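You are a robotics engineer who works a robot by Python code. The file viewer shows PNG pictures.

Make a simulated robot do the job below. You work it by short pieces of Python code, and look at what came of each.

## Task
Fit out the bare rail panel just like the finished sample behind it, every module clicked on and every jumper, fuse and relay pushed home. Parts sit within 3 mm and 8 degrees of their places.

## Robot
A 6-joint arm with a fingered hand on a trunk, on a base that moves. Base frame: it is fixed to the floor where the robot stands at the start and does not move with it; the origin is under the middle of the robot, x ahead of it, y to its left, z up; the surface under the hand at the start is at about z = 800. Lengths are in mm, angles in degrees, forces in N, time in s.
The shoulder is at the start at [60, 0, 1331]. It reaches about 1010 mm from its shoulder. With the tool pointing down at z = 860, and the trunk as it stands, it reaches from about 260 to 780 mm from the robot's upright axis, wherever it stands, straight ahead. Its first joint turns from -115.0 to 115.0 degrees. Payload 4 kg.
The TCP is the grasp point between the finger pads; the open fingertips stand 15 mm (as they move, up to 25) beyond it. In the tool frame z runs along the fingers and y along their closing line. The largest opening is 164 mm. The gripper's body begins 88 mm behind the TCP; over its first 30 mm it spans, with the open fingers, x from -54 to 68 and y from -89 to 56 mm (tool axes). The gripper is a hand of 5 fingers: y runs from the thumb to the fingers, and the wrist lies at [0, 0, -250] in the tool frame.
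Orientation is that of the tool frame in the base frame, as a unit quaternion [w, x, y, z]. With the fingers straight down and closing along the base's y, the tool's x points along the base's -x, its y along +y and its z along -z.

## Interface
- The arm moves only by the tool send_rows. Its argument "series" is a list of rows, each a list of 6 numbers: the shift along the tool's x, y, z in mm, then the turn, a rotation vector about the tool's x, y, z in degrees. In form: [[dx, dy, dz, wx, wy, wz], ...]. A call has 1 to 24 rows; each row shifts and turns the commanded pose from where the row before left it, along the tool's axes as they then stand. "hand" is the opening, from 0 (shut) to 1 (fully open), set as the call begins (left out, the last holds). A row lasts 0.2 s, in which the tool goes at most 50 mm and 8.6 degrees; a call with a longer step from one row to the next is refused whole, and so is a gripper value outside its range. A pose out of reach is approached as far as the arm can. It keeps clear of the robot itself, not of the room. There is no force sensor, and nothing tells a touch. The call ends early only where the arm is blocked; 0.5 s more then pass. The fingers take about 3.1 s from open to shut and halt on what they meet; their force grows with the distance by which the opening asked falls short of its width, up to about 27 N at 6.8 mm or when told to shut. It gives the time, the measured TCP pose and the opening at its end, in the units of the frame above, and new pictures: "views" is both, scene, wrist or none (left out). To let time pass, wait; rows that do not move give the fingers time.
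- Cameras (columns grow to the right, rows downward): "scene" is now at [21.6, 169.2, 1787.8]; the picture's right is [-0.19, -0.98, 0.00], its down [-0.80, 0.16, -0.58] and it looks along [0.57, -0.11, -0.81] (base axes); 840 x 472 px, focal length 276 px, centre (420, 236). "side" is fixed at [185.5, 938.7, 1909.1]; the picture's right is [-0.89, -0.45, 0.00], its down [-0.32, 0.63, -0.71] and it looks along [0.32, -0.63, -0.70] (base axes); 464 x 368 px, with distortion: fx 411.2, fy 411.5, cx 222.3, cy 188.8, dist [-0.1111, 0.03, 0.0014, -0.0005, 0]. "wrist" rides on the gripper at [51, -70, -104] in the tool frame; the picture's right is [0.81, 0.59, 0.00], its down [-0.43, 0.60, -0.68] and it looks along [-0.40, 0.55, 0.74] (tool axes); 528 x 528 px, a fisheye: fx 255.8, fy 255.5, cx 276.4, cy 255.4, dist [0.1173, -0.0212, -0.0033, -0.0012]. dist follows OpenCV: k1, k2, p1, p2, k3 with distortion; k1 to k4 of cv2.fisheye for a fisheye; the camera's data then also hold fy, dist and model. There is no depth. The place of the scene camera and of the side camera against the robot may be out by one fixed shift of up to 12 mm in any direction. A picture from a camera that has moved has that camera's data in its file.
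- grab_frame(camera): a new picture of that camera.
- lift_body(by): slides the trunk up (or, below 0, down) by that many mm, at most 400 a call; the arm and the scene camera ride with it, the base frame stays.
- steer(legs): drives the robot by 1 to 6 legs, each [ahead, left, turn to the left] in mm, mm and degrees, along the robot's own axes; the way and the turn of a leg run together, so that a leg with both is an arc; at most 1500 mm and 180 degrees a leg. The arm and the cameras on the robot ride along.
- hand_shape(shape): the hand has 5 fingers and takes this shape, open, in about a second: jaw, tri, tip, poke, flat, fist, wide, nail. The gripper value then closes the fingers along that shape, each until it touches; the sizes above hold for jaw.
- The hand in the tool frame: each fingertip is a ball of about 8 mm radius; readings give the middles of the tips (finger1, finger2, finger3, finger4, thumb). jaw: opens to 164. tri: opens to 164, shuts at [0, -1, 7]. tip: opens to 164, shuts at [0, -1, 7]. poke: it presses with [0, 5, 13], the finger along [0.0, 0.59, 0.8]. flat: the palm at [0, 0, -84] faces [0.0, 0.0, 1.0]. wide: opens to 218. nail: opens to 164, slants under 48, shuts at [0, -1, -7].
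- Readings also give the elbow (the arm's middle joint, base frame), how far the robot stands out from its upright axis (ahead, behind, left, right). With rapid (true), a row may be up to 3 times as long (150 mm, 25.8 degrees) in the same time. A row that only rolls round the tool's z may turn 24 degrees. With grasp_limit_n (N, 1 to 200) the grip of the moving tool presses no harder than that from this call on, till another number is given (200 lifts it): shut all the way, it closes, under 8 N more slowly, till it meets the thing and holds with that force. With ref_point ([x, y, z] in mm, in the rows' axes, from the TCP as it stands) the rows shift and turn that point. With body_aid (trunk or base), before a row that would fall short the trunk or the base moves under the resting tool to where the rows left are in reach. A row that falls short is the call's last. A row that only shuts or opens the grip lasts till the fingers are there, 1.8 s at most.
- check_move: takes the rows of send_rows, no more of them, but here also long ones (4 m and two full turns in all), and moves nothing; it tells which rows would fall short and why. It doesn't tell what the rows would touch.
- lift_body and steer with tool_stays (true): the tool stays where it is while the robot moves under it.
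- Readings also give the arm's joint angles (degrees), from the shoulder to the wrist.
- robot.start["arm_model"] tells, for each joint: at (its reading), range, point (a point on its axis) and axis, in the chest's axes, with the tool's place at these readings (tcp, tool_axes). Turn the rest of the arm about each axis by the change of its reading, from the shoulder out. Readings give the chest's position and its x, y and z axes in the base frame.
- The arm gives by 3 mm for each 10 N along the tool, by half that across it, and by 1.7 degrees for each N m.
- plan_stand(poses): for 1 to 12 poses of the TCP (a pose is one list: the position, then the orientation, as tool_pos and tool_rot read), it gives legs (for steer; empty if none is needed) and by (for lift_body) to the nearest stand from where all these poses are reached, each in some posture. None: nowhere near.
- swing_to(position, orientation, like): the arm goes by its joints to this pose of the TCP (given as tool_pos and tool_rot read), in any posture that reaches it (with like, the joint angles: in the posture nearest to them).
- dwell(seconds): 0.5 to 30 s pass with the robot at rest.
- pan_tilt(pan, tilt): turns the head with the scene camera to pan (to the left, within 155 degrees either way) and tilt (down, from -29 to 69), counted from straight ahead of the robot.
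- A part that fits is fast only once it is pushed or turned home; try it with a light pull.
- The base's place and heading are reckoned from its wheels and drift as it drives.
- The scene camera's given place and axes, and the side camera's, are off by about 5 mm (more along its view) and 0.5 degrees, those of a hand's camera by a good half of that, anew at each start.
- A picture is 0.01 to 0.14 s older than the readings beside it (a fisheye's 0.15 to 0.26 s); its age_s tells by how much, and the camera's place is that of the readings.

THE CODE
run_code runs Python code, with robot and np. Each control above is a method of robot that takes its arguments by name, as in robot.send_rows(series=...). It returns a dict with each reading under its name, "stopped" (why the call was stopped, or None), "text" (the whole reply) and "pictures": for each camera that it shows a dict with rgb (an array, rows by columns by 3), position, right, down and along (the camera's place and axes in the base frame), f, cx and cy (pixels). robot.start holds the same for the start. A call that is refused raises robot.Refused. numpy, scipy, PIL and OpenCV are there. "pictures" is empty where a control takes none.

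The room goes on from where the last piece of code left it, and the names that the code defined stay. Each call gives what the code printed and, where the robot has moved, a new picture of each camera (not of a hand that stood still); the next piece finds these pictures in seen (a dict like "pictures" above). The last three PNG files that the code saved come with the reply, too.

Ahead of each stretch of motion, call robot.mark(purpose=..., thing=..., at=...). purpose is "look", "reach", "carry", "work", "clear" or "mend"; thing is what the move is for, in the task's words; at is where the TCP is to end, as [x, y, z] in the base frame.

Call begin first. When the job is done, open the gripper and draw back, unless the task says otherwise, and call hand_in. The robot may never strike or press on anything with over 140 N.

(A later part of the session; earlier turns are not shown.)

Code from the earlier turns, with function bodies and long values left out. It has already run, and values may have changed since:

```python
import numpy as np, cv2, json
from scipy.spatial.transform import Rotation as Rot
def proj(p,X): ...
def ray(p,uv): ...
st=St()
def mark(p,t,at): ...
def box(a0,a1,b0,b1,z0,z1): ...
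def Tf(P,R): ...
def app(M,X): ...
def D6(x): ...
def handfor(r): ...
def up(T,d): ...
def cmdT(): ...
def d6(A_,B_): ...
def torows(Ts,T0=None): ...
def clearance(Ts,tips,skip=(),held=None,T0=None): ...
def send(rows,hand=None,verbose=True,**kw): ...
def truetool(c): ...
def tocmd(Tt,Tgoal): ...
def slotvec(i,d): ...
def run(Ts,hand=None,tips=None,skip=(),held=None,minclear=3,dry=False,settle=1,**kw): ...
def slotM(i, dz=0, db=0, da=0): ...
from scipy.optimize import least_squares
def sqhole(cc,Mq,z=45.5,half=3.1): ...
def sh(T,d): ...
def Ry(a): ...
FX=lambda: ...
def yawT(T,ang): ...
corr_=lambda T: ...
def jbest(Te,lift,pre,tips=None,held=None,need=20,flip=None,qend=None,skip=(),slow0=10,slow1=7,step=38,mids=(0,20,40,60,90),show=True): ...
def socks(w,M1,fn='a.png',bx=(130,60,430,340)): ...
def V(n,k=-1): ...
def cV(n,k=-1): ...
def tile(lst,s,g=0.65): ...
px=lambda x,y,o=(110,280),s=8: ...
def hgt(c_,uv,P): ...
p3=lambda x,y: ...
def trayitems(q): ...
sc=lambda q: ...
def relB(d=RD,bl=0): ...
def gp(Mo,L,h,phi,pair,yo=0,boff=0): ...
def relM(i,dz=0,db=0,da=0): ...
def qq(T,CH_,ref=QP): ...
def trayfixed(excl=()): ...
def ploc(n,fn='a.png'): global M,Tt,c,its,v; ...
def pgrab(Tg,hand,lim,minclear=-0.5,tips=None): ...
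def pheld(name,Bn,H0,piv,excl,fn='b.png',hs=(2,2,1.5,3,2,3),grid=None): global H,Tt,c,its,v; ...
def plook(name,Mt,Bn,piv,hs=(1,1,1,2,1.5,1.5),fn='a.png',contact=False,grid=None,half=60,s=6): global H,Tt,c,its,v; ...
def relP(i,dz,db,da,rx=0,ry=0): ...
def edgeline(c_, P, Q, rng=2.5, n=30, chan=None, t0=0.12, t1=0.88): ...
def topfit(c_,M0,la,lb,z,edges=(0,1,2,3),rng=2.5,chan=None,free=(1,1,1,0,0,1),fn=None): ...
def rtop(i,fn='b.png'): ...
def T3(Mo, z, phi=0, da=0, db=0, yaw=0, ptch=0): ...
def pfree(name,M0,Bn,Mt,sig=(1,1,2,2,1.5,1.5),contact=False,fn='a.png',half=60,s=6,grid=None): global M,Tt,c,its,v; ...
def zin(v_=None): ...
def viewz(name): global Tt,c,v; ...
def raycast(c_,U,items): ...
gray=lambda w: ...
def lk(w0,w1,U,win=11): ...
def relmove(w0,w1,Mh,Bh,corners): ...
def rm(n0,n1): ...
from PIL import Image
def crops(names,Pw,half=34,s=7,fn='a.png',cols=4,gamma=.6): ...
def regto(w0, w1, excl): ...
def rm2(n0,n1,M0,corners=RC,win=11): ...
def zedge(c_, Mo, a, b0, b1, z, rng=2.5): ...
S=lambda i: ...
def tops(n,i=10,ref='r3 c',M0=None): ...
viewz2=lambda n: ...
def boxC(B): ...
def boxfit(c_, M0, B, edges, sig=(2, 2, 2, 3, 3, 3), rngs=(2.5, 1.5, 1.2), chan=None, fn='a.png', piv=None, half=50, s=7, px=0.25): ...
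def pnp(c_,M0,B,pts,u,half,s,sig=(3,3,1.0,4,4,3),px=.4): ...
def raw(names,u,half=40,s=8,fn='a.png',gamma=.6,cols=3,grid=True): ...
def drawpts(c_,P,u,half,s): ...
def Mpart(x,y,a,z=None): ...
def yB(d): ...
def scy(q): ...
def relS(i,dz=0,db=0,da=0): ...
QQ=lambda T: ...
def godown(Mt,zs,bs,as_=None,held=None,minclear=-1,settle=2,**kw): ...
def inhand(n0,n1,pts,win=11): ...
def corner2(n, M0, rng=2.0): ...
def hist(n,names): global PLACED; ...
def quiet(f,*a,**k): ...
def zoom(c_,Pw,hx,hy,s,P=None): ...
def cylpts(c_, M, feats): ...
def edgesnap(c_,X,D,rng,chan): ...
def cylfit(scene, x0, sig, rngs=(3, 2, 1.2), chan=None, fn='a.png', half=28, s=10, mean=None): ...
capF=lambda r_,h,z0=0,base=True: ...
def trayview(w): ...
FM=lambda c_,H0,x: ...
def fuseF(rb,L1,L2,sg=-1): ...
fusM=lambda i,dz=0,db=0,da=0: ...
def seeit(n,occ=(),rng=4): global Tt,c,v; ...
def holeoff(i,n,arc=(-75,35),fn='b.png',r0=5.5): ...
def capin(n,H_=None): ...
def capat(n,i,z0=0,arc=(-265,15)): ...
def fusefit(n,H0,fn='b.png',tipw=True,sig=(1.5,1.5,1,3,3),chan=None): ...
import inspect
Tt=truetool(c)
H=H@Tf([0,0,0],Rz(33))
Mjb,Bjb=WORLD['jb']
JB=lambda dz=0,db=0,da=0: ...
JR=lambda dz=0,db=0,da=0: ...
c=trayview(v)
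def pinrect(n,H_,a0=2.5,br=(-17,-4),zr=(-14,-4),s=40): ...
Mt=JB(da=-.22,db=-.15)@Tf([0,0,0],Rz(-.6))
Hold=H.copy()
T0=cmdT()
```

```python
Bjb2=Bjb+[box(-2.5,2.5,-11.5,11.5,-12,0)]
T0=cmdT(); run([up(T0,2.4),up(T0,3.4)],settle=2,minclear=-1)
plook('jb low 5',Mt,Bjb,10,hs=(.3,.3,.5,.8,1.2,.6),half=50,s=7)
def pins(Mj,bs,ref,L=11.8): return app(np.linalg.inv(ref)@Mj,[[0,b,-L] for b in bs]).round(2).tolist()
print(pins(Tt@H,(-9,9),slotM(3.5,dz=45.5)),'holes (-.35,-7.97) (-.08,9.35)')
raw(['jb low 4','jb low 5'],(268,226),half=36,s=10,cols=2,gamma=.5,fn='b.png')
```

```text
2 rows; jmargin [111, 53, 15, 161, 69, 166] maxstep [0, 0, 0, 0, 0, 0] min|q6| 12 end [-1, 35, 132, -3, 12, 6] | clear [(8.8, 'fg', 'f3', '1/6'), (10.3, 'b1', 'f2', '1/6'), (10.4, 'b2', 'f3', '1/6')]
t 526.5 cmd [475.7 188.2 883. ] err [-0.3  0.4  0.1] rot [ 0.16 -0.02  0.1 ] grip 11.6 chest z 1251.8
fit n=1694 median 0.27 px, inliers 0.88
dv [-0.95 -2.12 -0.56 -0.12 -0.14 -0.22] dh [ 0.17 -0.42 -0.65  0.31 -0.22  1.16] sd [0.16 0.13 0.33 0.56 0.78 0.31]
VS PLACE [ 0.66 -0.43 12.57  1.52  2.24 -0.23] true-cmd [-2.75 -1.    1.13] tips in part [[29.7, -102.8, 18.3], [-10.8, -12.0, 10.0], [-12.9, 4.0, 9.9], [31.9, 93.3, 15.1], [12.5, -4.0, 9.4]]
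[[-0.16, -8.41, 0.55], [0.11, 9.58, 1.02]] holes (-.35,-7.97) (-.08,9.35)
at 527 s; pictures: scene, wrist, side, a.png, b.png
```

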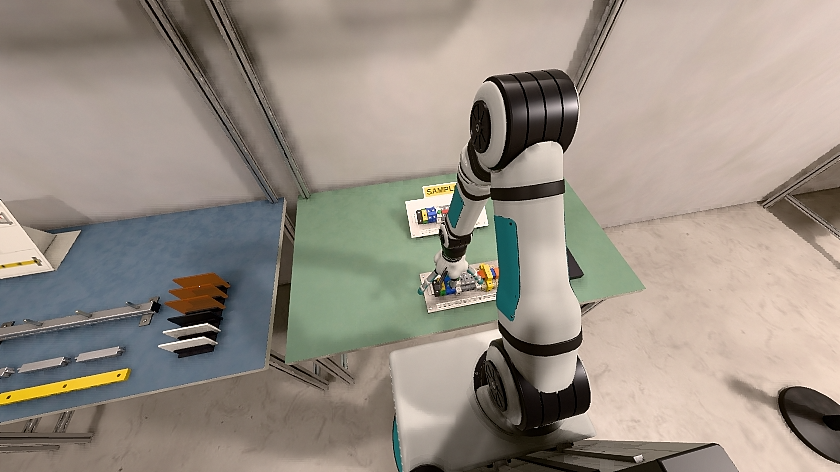

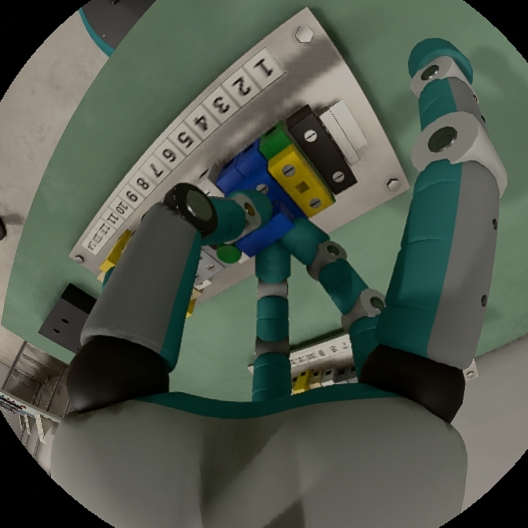

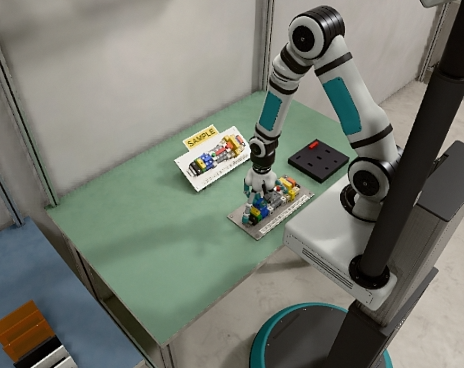

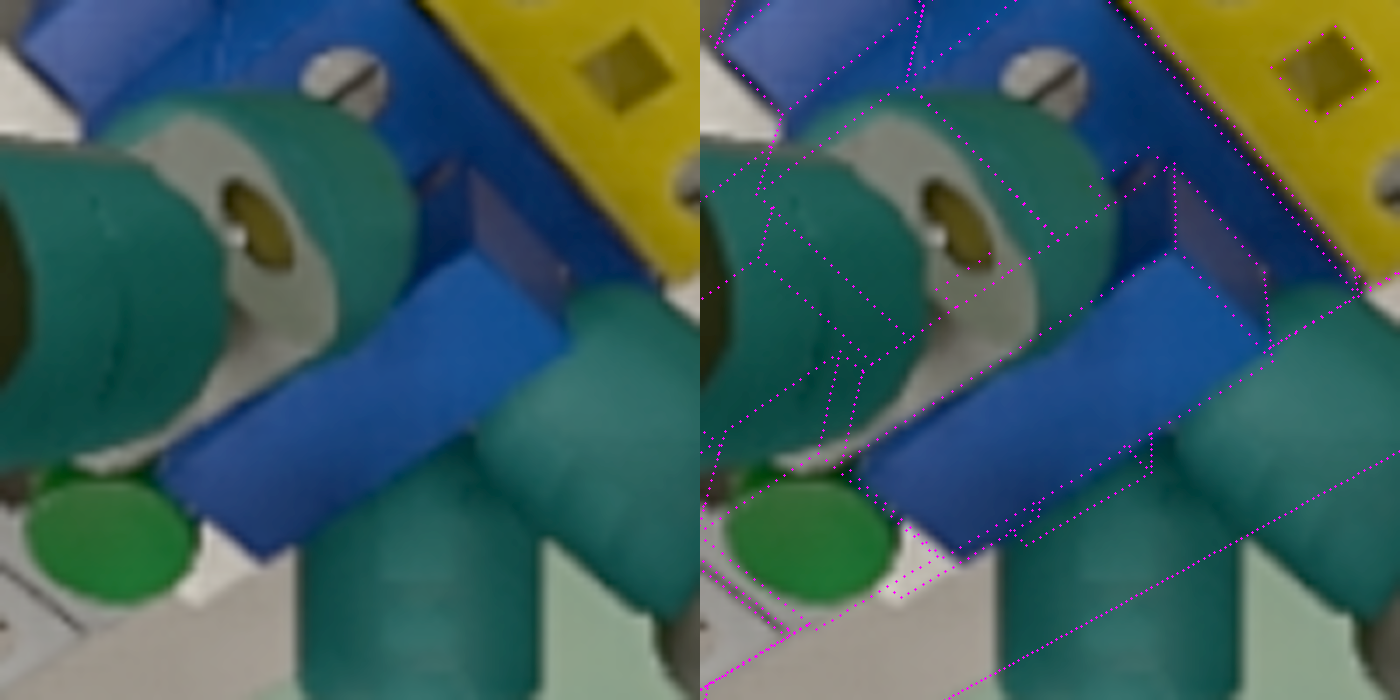

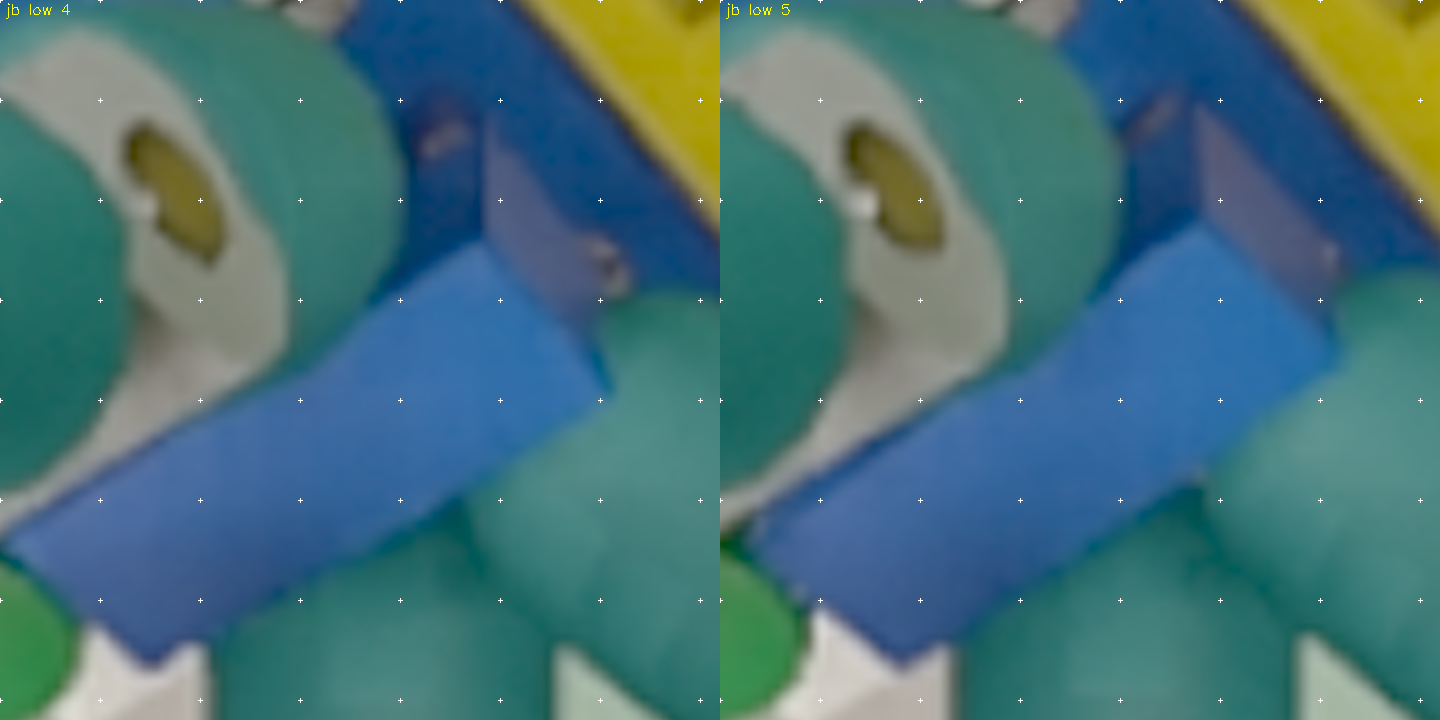

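```python
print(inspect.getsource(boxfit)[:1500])
for k in range(2):
    plook(None,Mt,Bjb,10,hs=(1,1,1,3,3,3),half=40,s=9)
    print(pins(Tt@H,(-9,9),slotM(3.5,dz=45.5)),'holes (-.35,-7.97) (-.08,9.35)')
```

```text
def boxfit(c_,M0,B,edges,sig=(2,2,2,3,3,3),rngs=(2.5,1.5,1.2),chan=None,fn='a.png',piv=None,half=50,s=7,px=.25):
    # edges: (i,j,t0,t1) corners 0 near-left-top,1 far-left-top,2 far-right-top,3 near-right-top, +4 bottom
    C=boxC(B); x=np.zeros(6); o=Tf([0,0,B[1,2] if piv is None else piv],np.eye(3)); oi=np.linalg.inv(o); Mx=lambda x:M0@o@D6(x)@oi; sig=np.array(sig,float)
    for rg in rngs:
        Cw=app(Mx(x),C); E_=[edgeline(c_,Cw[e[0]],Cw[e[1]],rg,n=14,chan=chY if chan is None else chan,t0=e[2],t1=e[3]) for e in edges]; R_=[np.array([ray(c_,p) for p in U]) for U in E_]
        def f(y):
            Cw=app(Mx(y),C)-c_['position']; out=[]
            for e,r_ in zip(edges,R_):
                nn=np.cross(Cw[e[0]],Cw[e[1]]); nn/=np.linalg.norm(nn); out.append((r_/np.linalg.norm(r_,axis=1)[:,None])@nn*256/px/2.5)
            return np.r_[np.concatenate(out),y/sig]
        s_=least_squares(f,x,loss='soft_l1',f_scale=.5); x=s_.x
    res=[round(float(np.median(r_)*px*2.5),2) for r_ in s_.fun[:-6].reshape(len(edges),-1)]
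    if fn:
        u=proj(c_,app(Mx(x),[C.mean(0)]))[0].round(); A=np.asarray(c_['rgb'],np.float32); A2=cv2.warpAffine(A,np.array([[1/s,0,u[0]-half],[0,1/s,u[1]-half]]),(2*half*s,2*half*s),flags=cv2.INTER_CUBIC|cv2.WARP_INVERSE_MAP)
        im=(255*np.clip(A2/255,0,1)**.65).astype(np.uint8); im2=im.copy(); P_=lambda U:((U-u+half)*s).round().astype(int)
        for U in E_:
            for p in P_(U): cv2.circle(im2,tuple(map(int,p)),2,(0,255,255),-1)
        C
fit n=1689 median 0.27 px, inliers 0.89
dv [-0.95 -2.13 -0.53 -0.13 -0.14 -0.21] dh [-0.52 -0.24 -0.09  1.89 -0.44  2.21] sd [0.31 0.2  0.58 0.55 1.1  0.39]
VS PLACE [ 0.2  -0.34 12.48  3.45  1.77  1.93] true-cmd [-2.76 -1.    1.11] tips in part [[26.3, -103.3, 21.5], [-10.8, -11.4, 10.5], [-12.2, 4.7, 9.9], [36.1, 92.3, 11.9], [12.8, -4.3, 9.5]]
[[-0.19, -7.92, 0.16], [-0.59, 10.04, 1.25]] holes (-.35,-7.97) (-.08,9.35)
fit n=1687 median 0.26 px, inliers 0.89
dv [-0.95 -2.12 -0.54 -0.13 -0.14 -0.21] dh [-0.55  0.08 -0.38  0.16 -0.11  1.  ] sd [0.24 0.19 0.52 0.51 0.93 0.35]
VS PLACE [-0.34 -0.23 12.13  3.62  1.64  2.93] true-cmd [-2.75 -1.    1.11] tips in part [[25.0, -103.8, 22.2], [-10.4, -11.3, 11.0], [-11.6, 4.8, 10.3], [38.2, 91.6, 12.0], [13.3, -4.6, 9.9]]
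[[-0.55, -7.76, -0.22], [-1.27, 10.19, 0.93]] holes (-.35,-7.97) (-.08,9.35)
at 527 s; pictures: a.png
```

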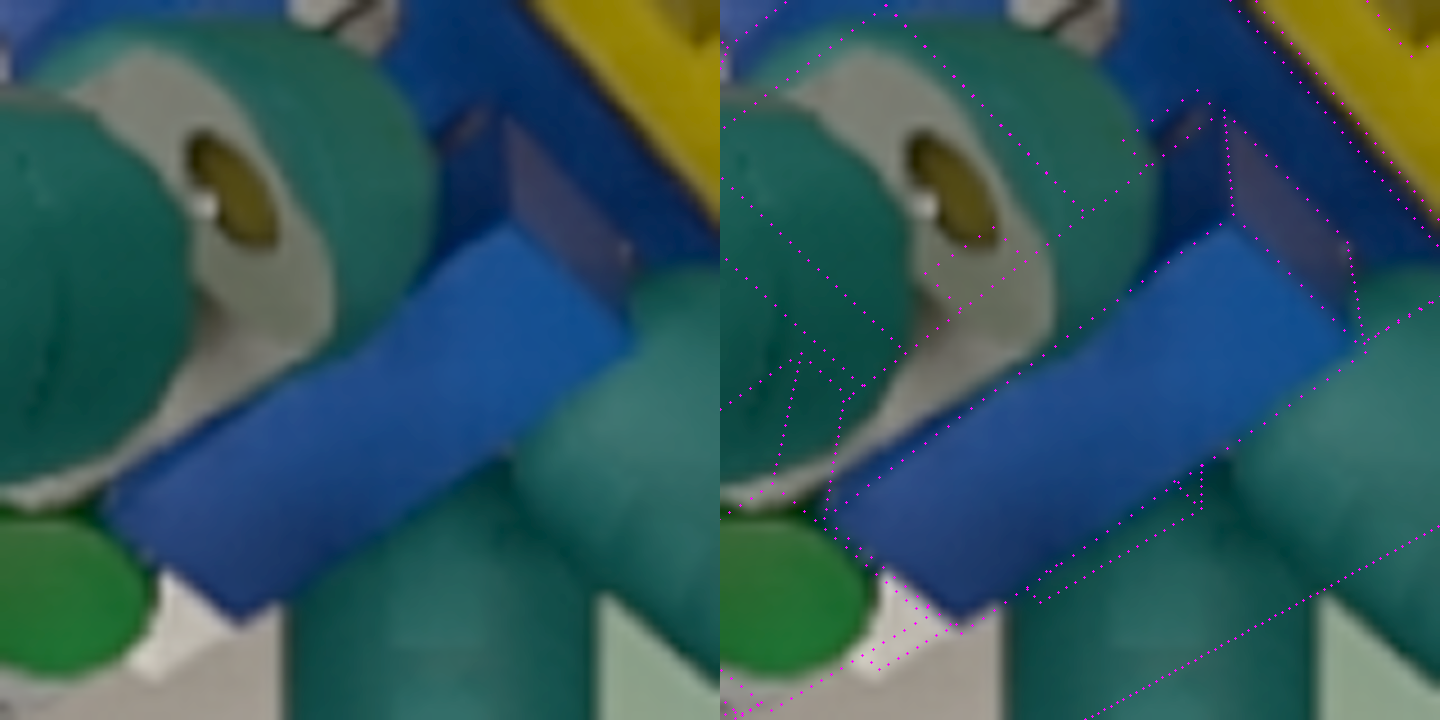

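```python
def jfit(n,H0,B,edges,sig=(2,2,1.5,4,4,4),fn=None,piv=10,half=42,s=8,rngs=(2.5,1.5,1.2),px=.25):
    c_=cV(n); M0=truetool(c_)@H0; C=boxC(B[0]); x=np.zeros(6); o=Tf([0,0,piv],np.eye(3)); oi=np.linalg.inv(o); Mx=lambda x:M0@o@D6(x)@oi; sig=np.array(sig,float)
    for rg in rngs:
        Cw=app(Mx(x),C); E_=[edgeline(c_,Cw[e[0]],Cw[e[1]],rg,n=10,chan=e[4],t0=e[2],t1=e[3]) for e in edges]; R_=[np.array([ray(c_,p) for p in U]) for U in E_]
        def f(y):
            Cw=app(Mx(y),C)-c_['position']; out=[]
            for e,r_ in zip(edges,R_):
                nn=np.cross(Cw[e[0]],Cw[e[1]]); nn/=np.linalg.norm(nn); out.append((r_/np.linalg.norm(r_,axis=1)[:,None])@nn*256/px/2)
            return np.r_[np.concatenate(out),y/sig]
        s_=least_squares(f,x,loss='soft_l1',f_scale=.5); x=s_.x
    res=[round(float(np.median(r_)*px*2),2) for r_ in s_.fun[:-6].reshape(len(edges),-1)]
    u=proj(c_,app(Mx(x),[C.mean(0)]))[0].round(); A=np.asarray(c_['rgb'],np.float32); A2=cv2.warpAffine(A,np.array([[1/s,0,u[0]-half],[0,1/s,u[1]-half]]),(2*half*s,2*half*s),flags=cv2.INTER_CUBIC|cv2.WARP_INVERSE_MAP)
    im=(255*np.clip(A2/255,0,1)**.55).astype(np.uint8); P_=lambda U:((U-u+half)*s).round().astype(int)
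    for U in E_:
        for p in P_(U): cv2.circle(im,tuple(map(int,p)),2,(0,255,255),-1)
    Cw=app(Mx(x),C)
    for i,j in[(0,1),(1,2),(2,3),(3,0),(0,4),(1,5),(4,5)]:
        for p in P_(proj(c_,Cw[i]+(Cw[j]-Cw[i])*np.linspace(0,1,14)[:,None])): cv2.circle(im,tuple(map(int,p)),1,(255,0,255),-1)
    if fn: Image.fromarray(im).save(fn)
    return np.linalg.inv(truetool(c_))@Mx(x),res,im
cB=np.array([0,0,1.]); cBG=np.array([0,-1,1.]); cR=np.array([1.,0,0]); 
EJ=[(0,1,.15,.85,cB),(1,2,.05,.45,cBG),(1,2,.55,.85,cBG),(2,3,.1,.85,cBG),(0,3,.03,.25,cB),(0,3,.65,.92,cB),(0,4,.15,.8,cR),(4,5,.1,.6,cR)]
ims=[]; HH={}
for n in('jb over','jb low','jb low 2','jb low 3','jb low 4','jb low 5'):
    Hn,res,im=jfit(n,H if n=='jb low 5' else Hold,Bjb,EJ); HH[n]=Hn; Mj=truetool(cV(n))@Hn; ims.append(im)
    print(n,np.round(d6(Mt,Mj),2),pins(Mj,(-9,9),slotM(3.5,dz=45.5)),res)
Image.fromarray(np.vstack([np.hstack(ims[:2]),np.hstack(ims[4:])])).save('a.png')
```

```text
jb over [ 1.5  -2.98 20.99 -0.31  2.32  0.57] [[0.77, -11.36, 9.24], [0.78, 6.64, 9.15]] [0.19, 0.36, -0.1, -0.03, 0.03, 0.69, 0.13, 0.11]
jb low [-1.19  1.47 11.57  1.63 -3.28  0.08] [[-0.79, -6.48, -0.46], [-0.64, 11.51, 0.05]] [0.16, 0.13, 0.29, -0.07, 0.24, -0.22, 0.39, -0.01]
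jb low 2 [-0.52  1.28 11.5   1.16 -0.81  0.02] [[-0.65, -6.77, -0.48], [-0.47, 11.22, -0.11]] [0.25, -0.02, 0.15, -0.05, 0.12, -0.13, 0.24, 0.02]
jb low 3 [ 0.23  0.54 12.03  2.37 -0.5  -0.45] [[-0.04, -7.26, -0.13], [0.28, 10.72, 0.61]] [0.26, -0.02, 0.07, -0.05, 0.21, -0.24, 0.43, -0.04]
jb low 4 [-0.12  0.56 11.83  2.41  0.68 -1.01] [[-0.72, -7.22, -0.34], [-0.21, 10.75, 0.42]] [0.25, 0.03, 0.14, -0.18, 0.23, -0.22, 0.4, -0.05]
jb low 5 [ 0.14 -0.21 12.35  3.95  0.42  2.42] [[0.11, -7.68, -0.04], [-0.46, 10.27, 1.2]] [0.05, 0.23, -0.13, 0.03, -0.06, 0.09, 0.14, -0.0]
at 527 s; pictures: a.png
```

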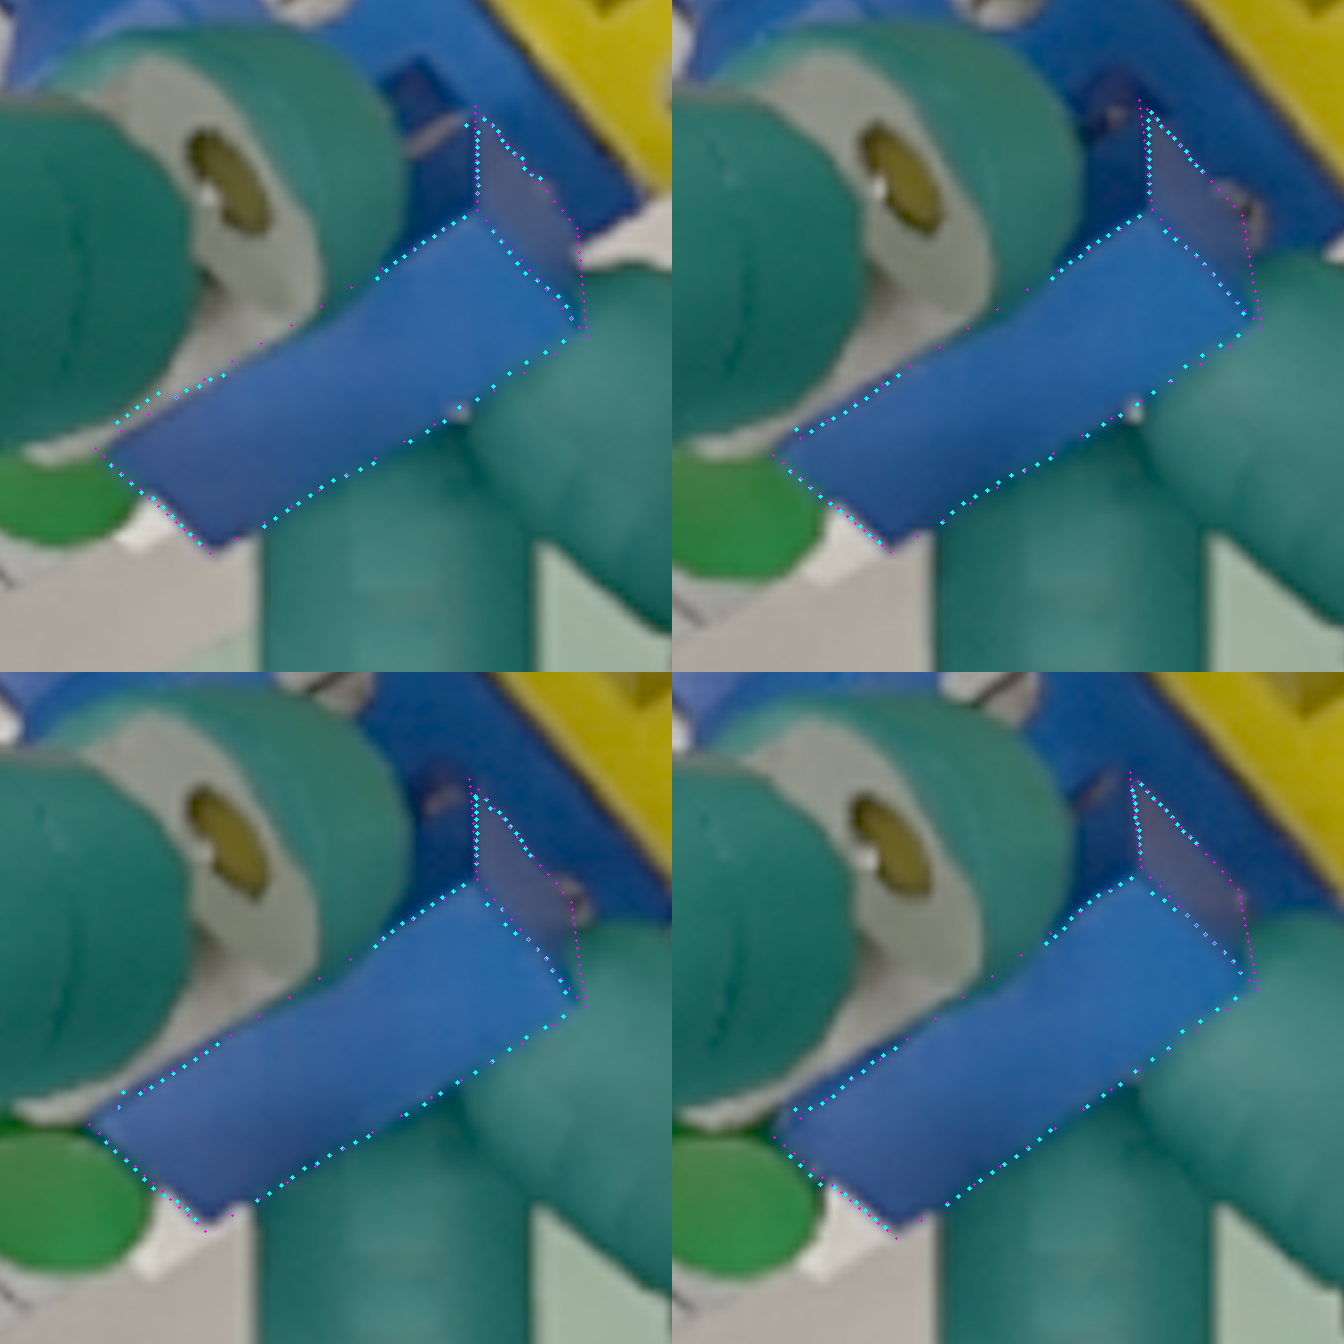

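```python
H=H@D6(d6(H,HH['jb low 5'])*.5); Mj=Tt@H; print(np.round(d6(Mt,Mj),2))
ref=slotM(3.5,dz=45.5); Rs=ref[:3,:3]
def about(T,Pw,rv,d):
    R=Rot.from_rotvec(np.radians(Rs@np.array(rv,float))).as_matrix(); U=T.copy(); U[:3,:3]=R@T[:3,:3]; U[:3,3]=Pw+R@(T[:3,3]-Pw)+Rs@np.array(d,float); return U
Pl=app(Mj,[[0,-9,-11.8]])[0]+(st.P-Tt[:3,3]); T0=cmdT()
run([about(T0,Pl,[0,0,-1.2],[0,0,-0.9]),about(T0,Pl,[0,-.5,-2.4],[0,-1.0,-0.9])],settle=2,minclear=-1)
def jlook(n,Bj,EJ_,bs,ref,Mt):
    global H
    plook(n,Mt,Bj,10,hs=(1,1,1,3,2,3),half=40,s=9,fn='b.png'); Ha=H.copy(); print('  efit',pins(Tt@Ha,bs,ref))
    Hb,res,im=jfit(n,Ha,Bj,EJ_,fn='a.png'); print('  jfit',np.round(d6(Mt,Tt@Hb),2),pins(Tt@Hb,bs,ref),res); H=Ha@D6(d6(Ha,Hb)*.5)
jlook('jb low 6',Bjb,EJ,(-9,9),ref,Mt)
```

```text
[-0.1  -0.22 12.24  3.79  1.03  2.67]
2 rows; jmargin [110, 53, 15, 161, 68, 164] maxstep [0, 1, 1, 0, 1, 2] min|q6| 12 end [-2, 36, 132, -3, 13, 8] | clear [(8.6, 'fg', 'f3', '3/6'), (11.4, 'b1', 'th', '3/6'), (11.6, 'w2', 'f3', '3/6')]
t 527.8 cmd [475.8 189.2 882.1] err [0.1 0.5 0.5] rot [-0.1   0.09  0.34] grip 11.4 chest z 1251.8
fit n=1521 median 0.26 px, inliers 0.86
dv [-0.58 -2.48 -0.68 -0.06 -0.2  -0.07] dh [-0.06  0.32 -0.08  1.93 -0.63 -1.45] sd [0.22 0.17 0.43 0.55 0.88 0.39]
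VS PLACE [ 0.27 -1.24 11.14  5.91 -0.3  -1.19] true-cmd [-2.77 -0.26  0.93] tips in part [[28.3, -102.8, 25.3], [-10.7, -12.5, 10.5], [-11.8, 4.2, 10.4], [35.5, 92.4, 7.8], [13.4, -4.5, 9.8]]
  efit [[-0.15, -8.28, -1.52], [0.4, 9.62, 0.33]]
  jfit [ 0.93 -1.46 11.57  5.23 -1.17 -2.  ] [[0.56, -8.65, -1.0], [1.36, 9.25, 0.65]] [0.18, 0.19, -0.08, -0.13, 0.06, 0.12, 0.13, 0.04]
at 528 s; pictures: scene, wrist, side, b.png, a.png
```

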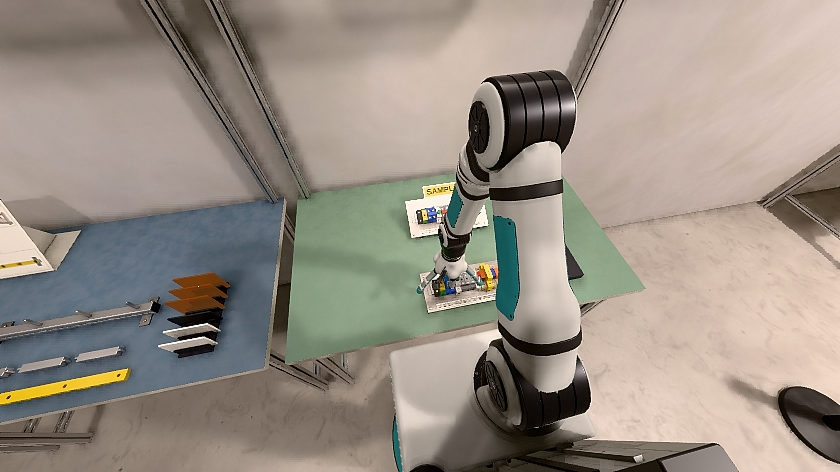

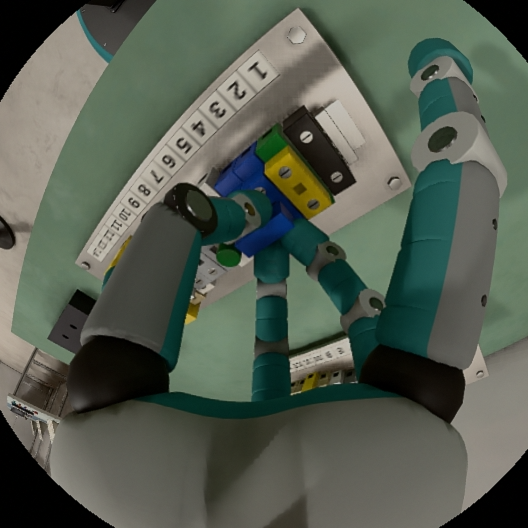

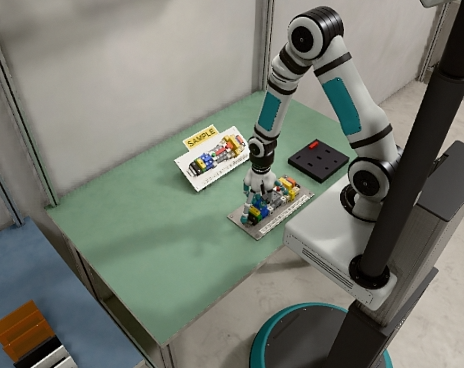

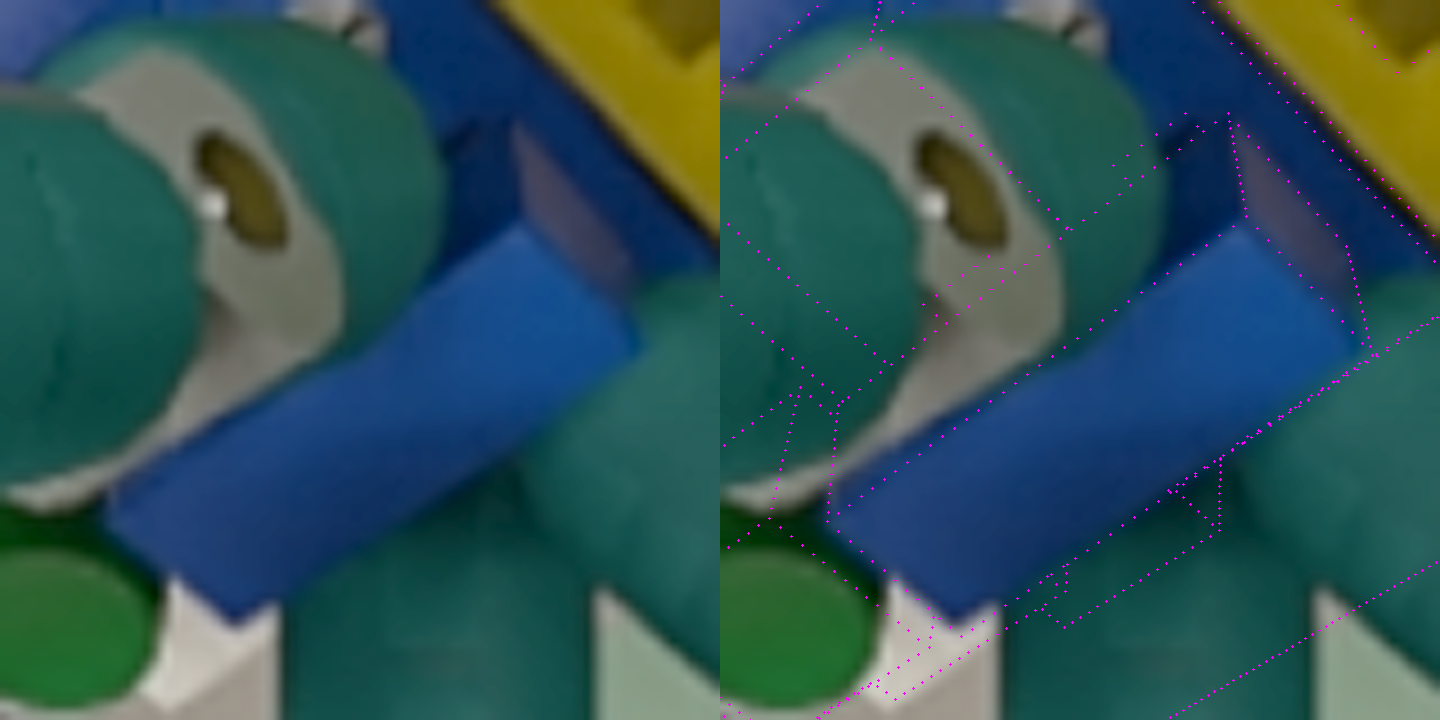

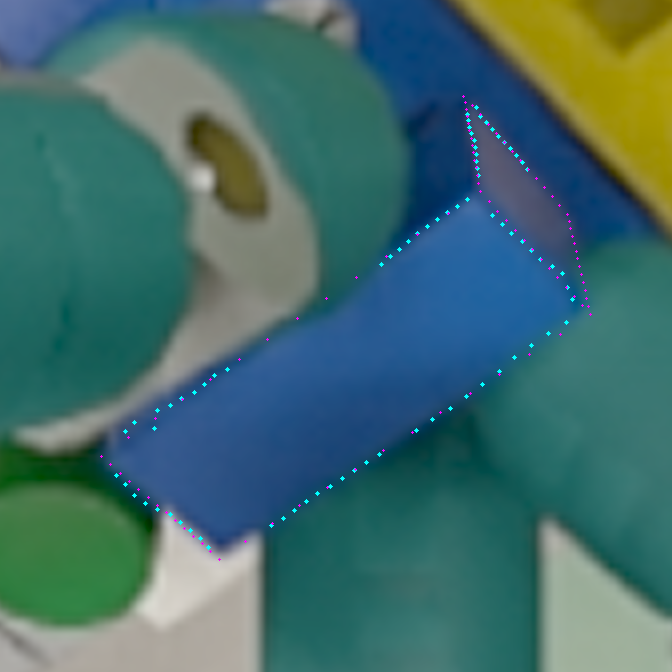

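```python
Pl=app(Tt@H,[[0,-9,-11.8]])[0]+(st.P-Tt[:3,3]); T0=cmdT()
run([about(T0,Pl,[0,0,1.7],[-.1,0,0]),about(T0,Pl,[-2.2,0.3,1.7],[-.1,-0.1,-0.2]),about(T0,Pl,[-4.4,0.5,1.7],[-.1,-0.1,-1.0])],settle=2,minclear=-1)
jlook('jb low 7',Bjb,EJ,(-9,9),ref,Mt)
```

```text
3 rows; jmargin [110, 54, 15, 147, 68, 156] maxstep [2, 1, 1, 10, 0, 11] min|q6| 13 end [2, 36, 132, 17, 13, -16] | clear [(7.8, 'fg', 'f3', '9/9'), (9.9, 'w2', 'f3', '9/9'), (10.2, 'b1', 'th', '9/9')]
t 528.9 cmd [475.7 187.1 880.9] err [ 0.4 -0.3  0.4] rot [ 0.11 -0.15 -0.15] grip 11.4 chest z 1251.8
fit n=1619 median 0.25 px, inliers 0.89
dv [-0.48 -2.21 -1.08 -0.12 -0.53 -0.21] dh [-0.01 -0.01 -0.1   0.29 -0.36 -0.28] sd [0.24 0.15 0.42 0.52 1.01 0.39]
VS PLACE [-0.15 -0.25  9.92  1.61 -0.37 -0.42] true-cmd [-2.27 -0.44  1.23] tips in part [[29.5, -102.5, 24.7], [-10.8, -12.6, 10.6], [-11.2, 3.8, 9.9], [34.1, 92.8, 7.2], [13.2, -4.4, 9.4]]
  efit [[-0.45, -8.21, -2.13], [-0.13, 9.78, -1.62]]
  jfit [ 0.35 -0.42 10.46  1.44 -0.94 -0.6 ] [[0.13, -8.43, -1.57], [0.5, 9.56, -1.11]] [0.36, 0.23, -0.07, -0.08, 0.05, -0.01, 0.22, 0.04]
at 529 s; pictures: scene, wrist, side, b.png, a.png
```

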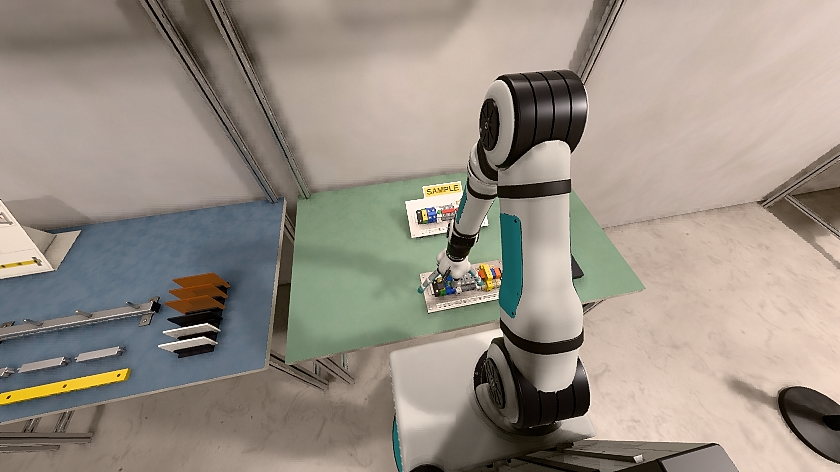

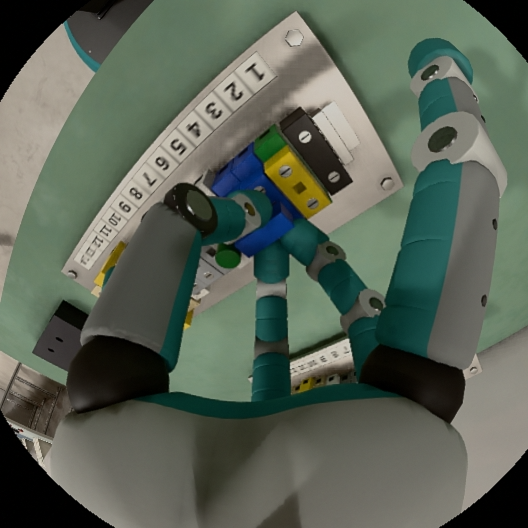

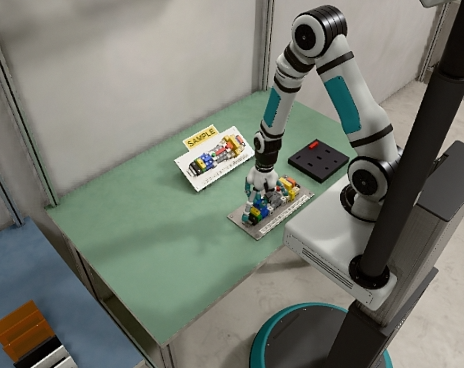

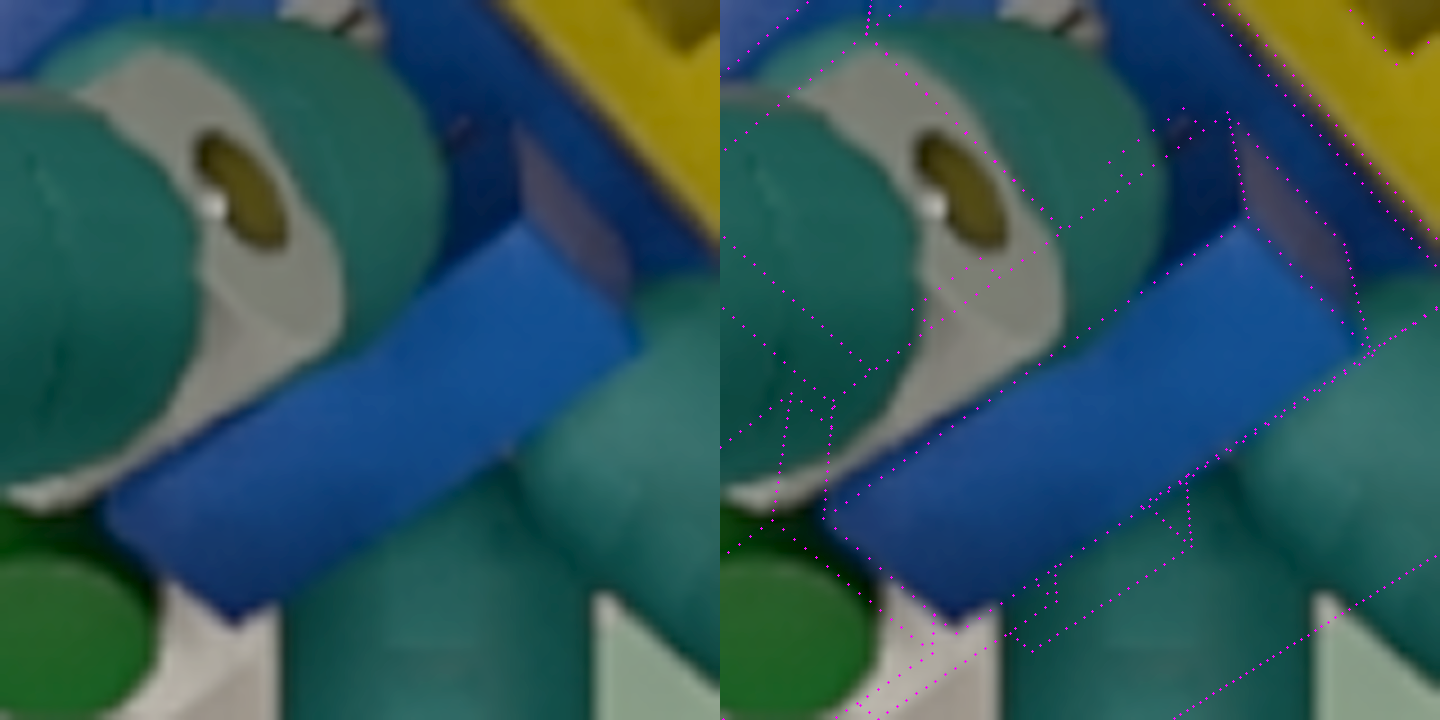

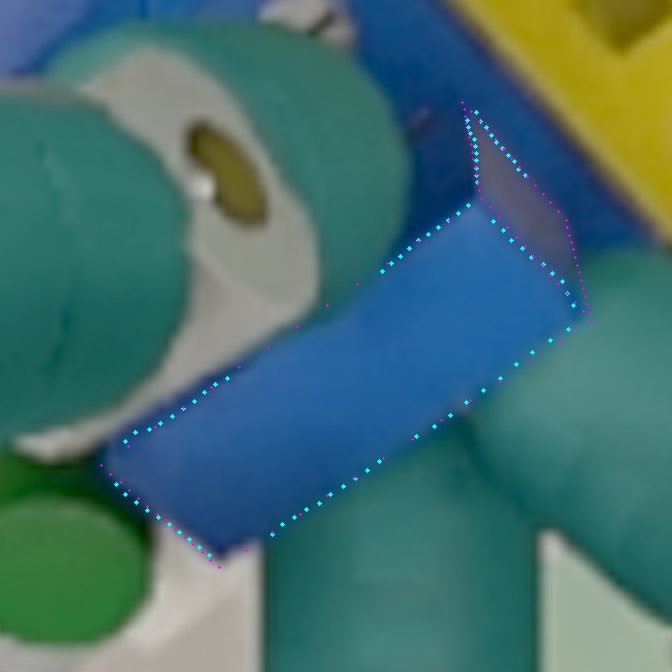

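```python
mark('work','blue jumper',st.P+[0,0,-11])
T0=cmdT(); Pc=app(Tt@H,[[0,0,-11.8]])[0]+(st.P-Tt[:3,3])
Ts=[about(T0,Pc,[-.5*min(1,k/4),0,0],[0,0.1,-k]) for k in(2.5,5.5,8.5,10.8)]
print(clearance(Ts[-1:],st.r['fingertips'],skip=('b1','b2')))
run(Ts,settle=2,minclear=-1.5)
jlook('jb seat',Bjb,EJ,(-9,9),ref,Mt)
```

```text
[(1.9, 'pe', 'f2', '1/1'), (3.7, 'w2', 'f3', '1/1'), (6.6, 'g3', 'f4', '1/1'), (6.7, 'w1', 'f4', '1/1')]
4 rows; jmargin [110, 54, 15, 143, 68, 151] maxstep [0, 1, 1, 1, 0, 1] min|q6| 12 end [2, 38, 132, 21, 12, -21] | clear [(-0.6, 'b1', 'th', '12/12'), (-0.3, 'b2', 'f3', '12/12'), (1.9, 'pe', 'f2', '12/12')]
t 530.2 cmd [475.7 186.8 870.1] err [ 1.4 -0.9  1.6] rot [ 0.03 -0.17 -0.08] grip 11.6 chest z 1251.9
fit n=1660 median 0.25 px, inliers 0.90
dv [-0.57 -2.2  -1.25 -0.16 -0.06 -0.18] dh [ 0.15  0.17  0.06 -0.46  0.26 -0.75] sd [0.22 0.14 0.38 0.53 0.88 0.37]
VS PLACE [-0.16  0.33  0.65  0.21 -0.31 -1.26] true-cmd [-1.95 -0.92  2.44] tips in part [[30.6, -102.3, 23.4], [-11.0, -12.9, 10.1], [-11.6, 3.6, 9.6], [32.4, 93.2, 7.7], [12.9, -4.3, 9.1]]
  efit [[-0.6, -7.93, -11.18], [-0.02, 10.07, -11.12]]
  jfit [-0.77  1.02 -0.33  1.74  0.01 -1.67] [[-1.33, -6.9, -12.4], [-0.62, 11.08, -11.85]] [0.13, 0.15, -0.06, -0.09, 0.08, -0.02, 0.42, 0.21]
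at 530 s; pictures: scene, wrist, side, b.png, a.png
```

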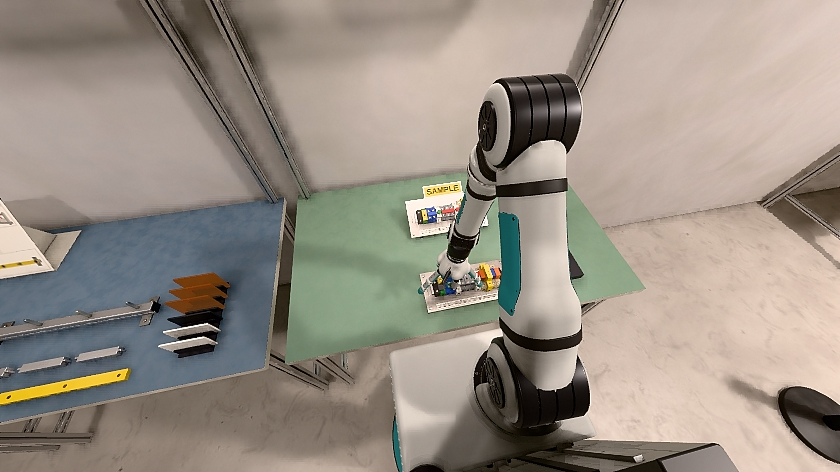

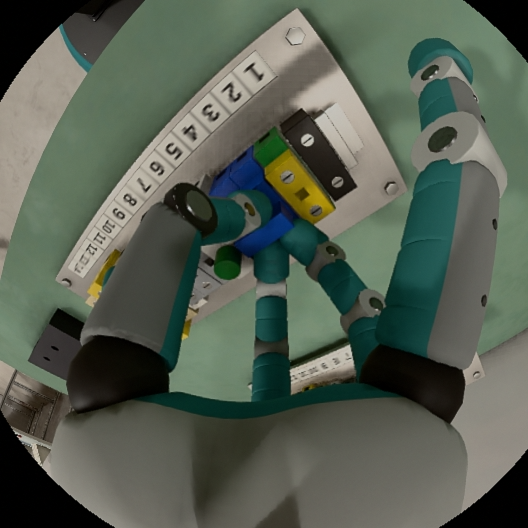

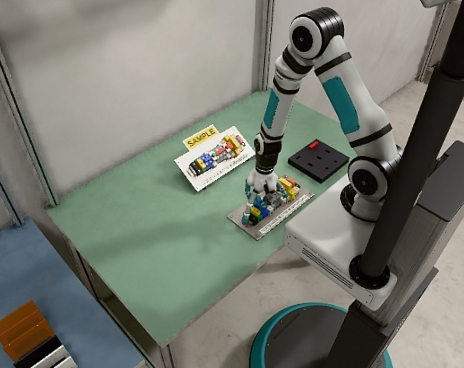

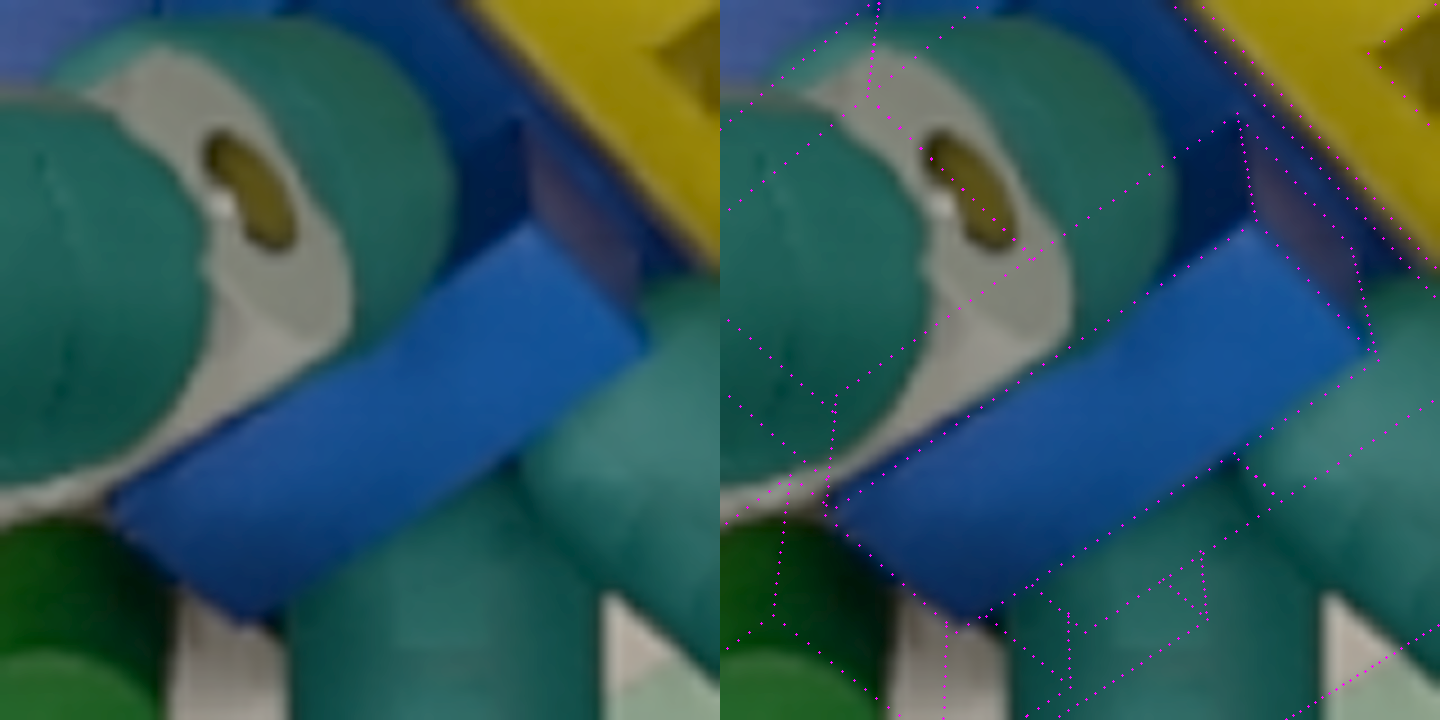

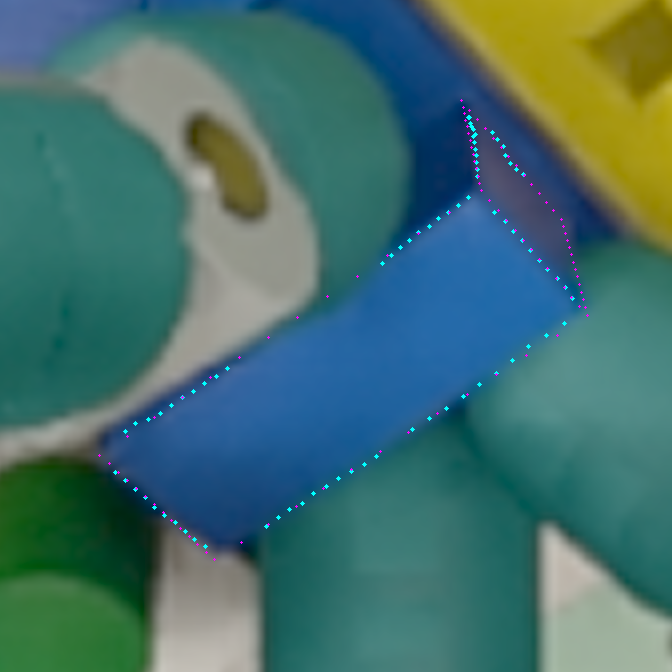

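```python
Mjb_=JB(da=-.25,db=-.05)
Tup=tocmd(Tt,T3(Mjb_,12.6+13.5,phi=2,yaw=0,db=-1.5))+0; Tup[2,3]+=1.4   # true-cmd holds 1.4 mm of give just now
T0=cmdT(); dd=d6(T0,Tup); print(np.round(dd,1))
r=send(torows([up(T0,1.2)])+[[0]*6]*2,hand=handfor(18.5),verbose=False); print(r['grip_width'],r['fingertips'])
run([up(T0,7),up(T0@D6(dd*.5),6),Tup],settle=1,minclear=0)
seeit('jb free',occ=[(Mjb_,Bjb)])
Mx,e=topfit(c,Mjb_,12.07,32,12.6,edges=(0,1,2,3),fn='a.png'); print(np.round(d6(Mjb_,Mx),2),e, np.round(d6(T3(Mjb_,12.6+13.5,phi=2,db=-1.5),Tt),1))
```

```text
[ -1.2  -0.5 -17.3   0.2  -2.2  -2.2]
22.3 [[98.4, -31.5, 0.2], [10.1, 13.3, 6.9], [-10.3, 15.3, 5.1], [-97.7, -32.1, 0.6], [-0.2, -18.6, 6.4]]
3 rows; jmargin [110, 53, 15, 144, 68, 153] maxstep [1, 1, 0, 6, 1, 5] min|q6| 12 end [1, 35, 132, 9, 13, -10] | clear [(3.2, 'b1', 'th', '1/9'), (3.5, 'b2', 'f3', '1/9'), (3.5, 'w2', 'f3', '1/9')]
t 532.6 cmd [475.2 184.3 887.3] err [-0.1 -0.5  0.3] rot [-0.07  0.33 -0.  ] grip 20.6 chest z 1251.8
jb free true-cmd [-2.2 -0.8  1.4] reading [-0.1 -0.5  0.3] dv [-1.09 -1.96 -0.37 -0.26 -0.12 -0.25] mad 0.27
[-0.31  0.2   0.14  0.    0.   -1.2 ] 0.0896299980853861 [ 0.1 -0.2 -0.3  0.3 -0.1 -0.1]
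at 533 s; pictures: scene, wrist, side, a.png
```

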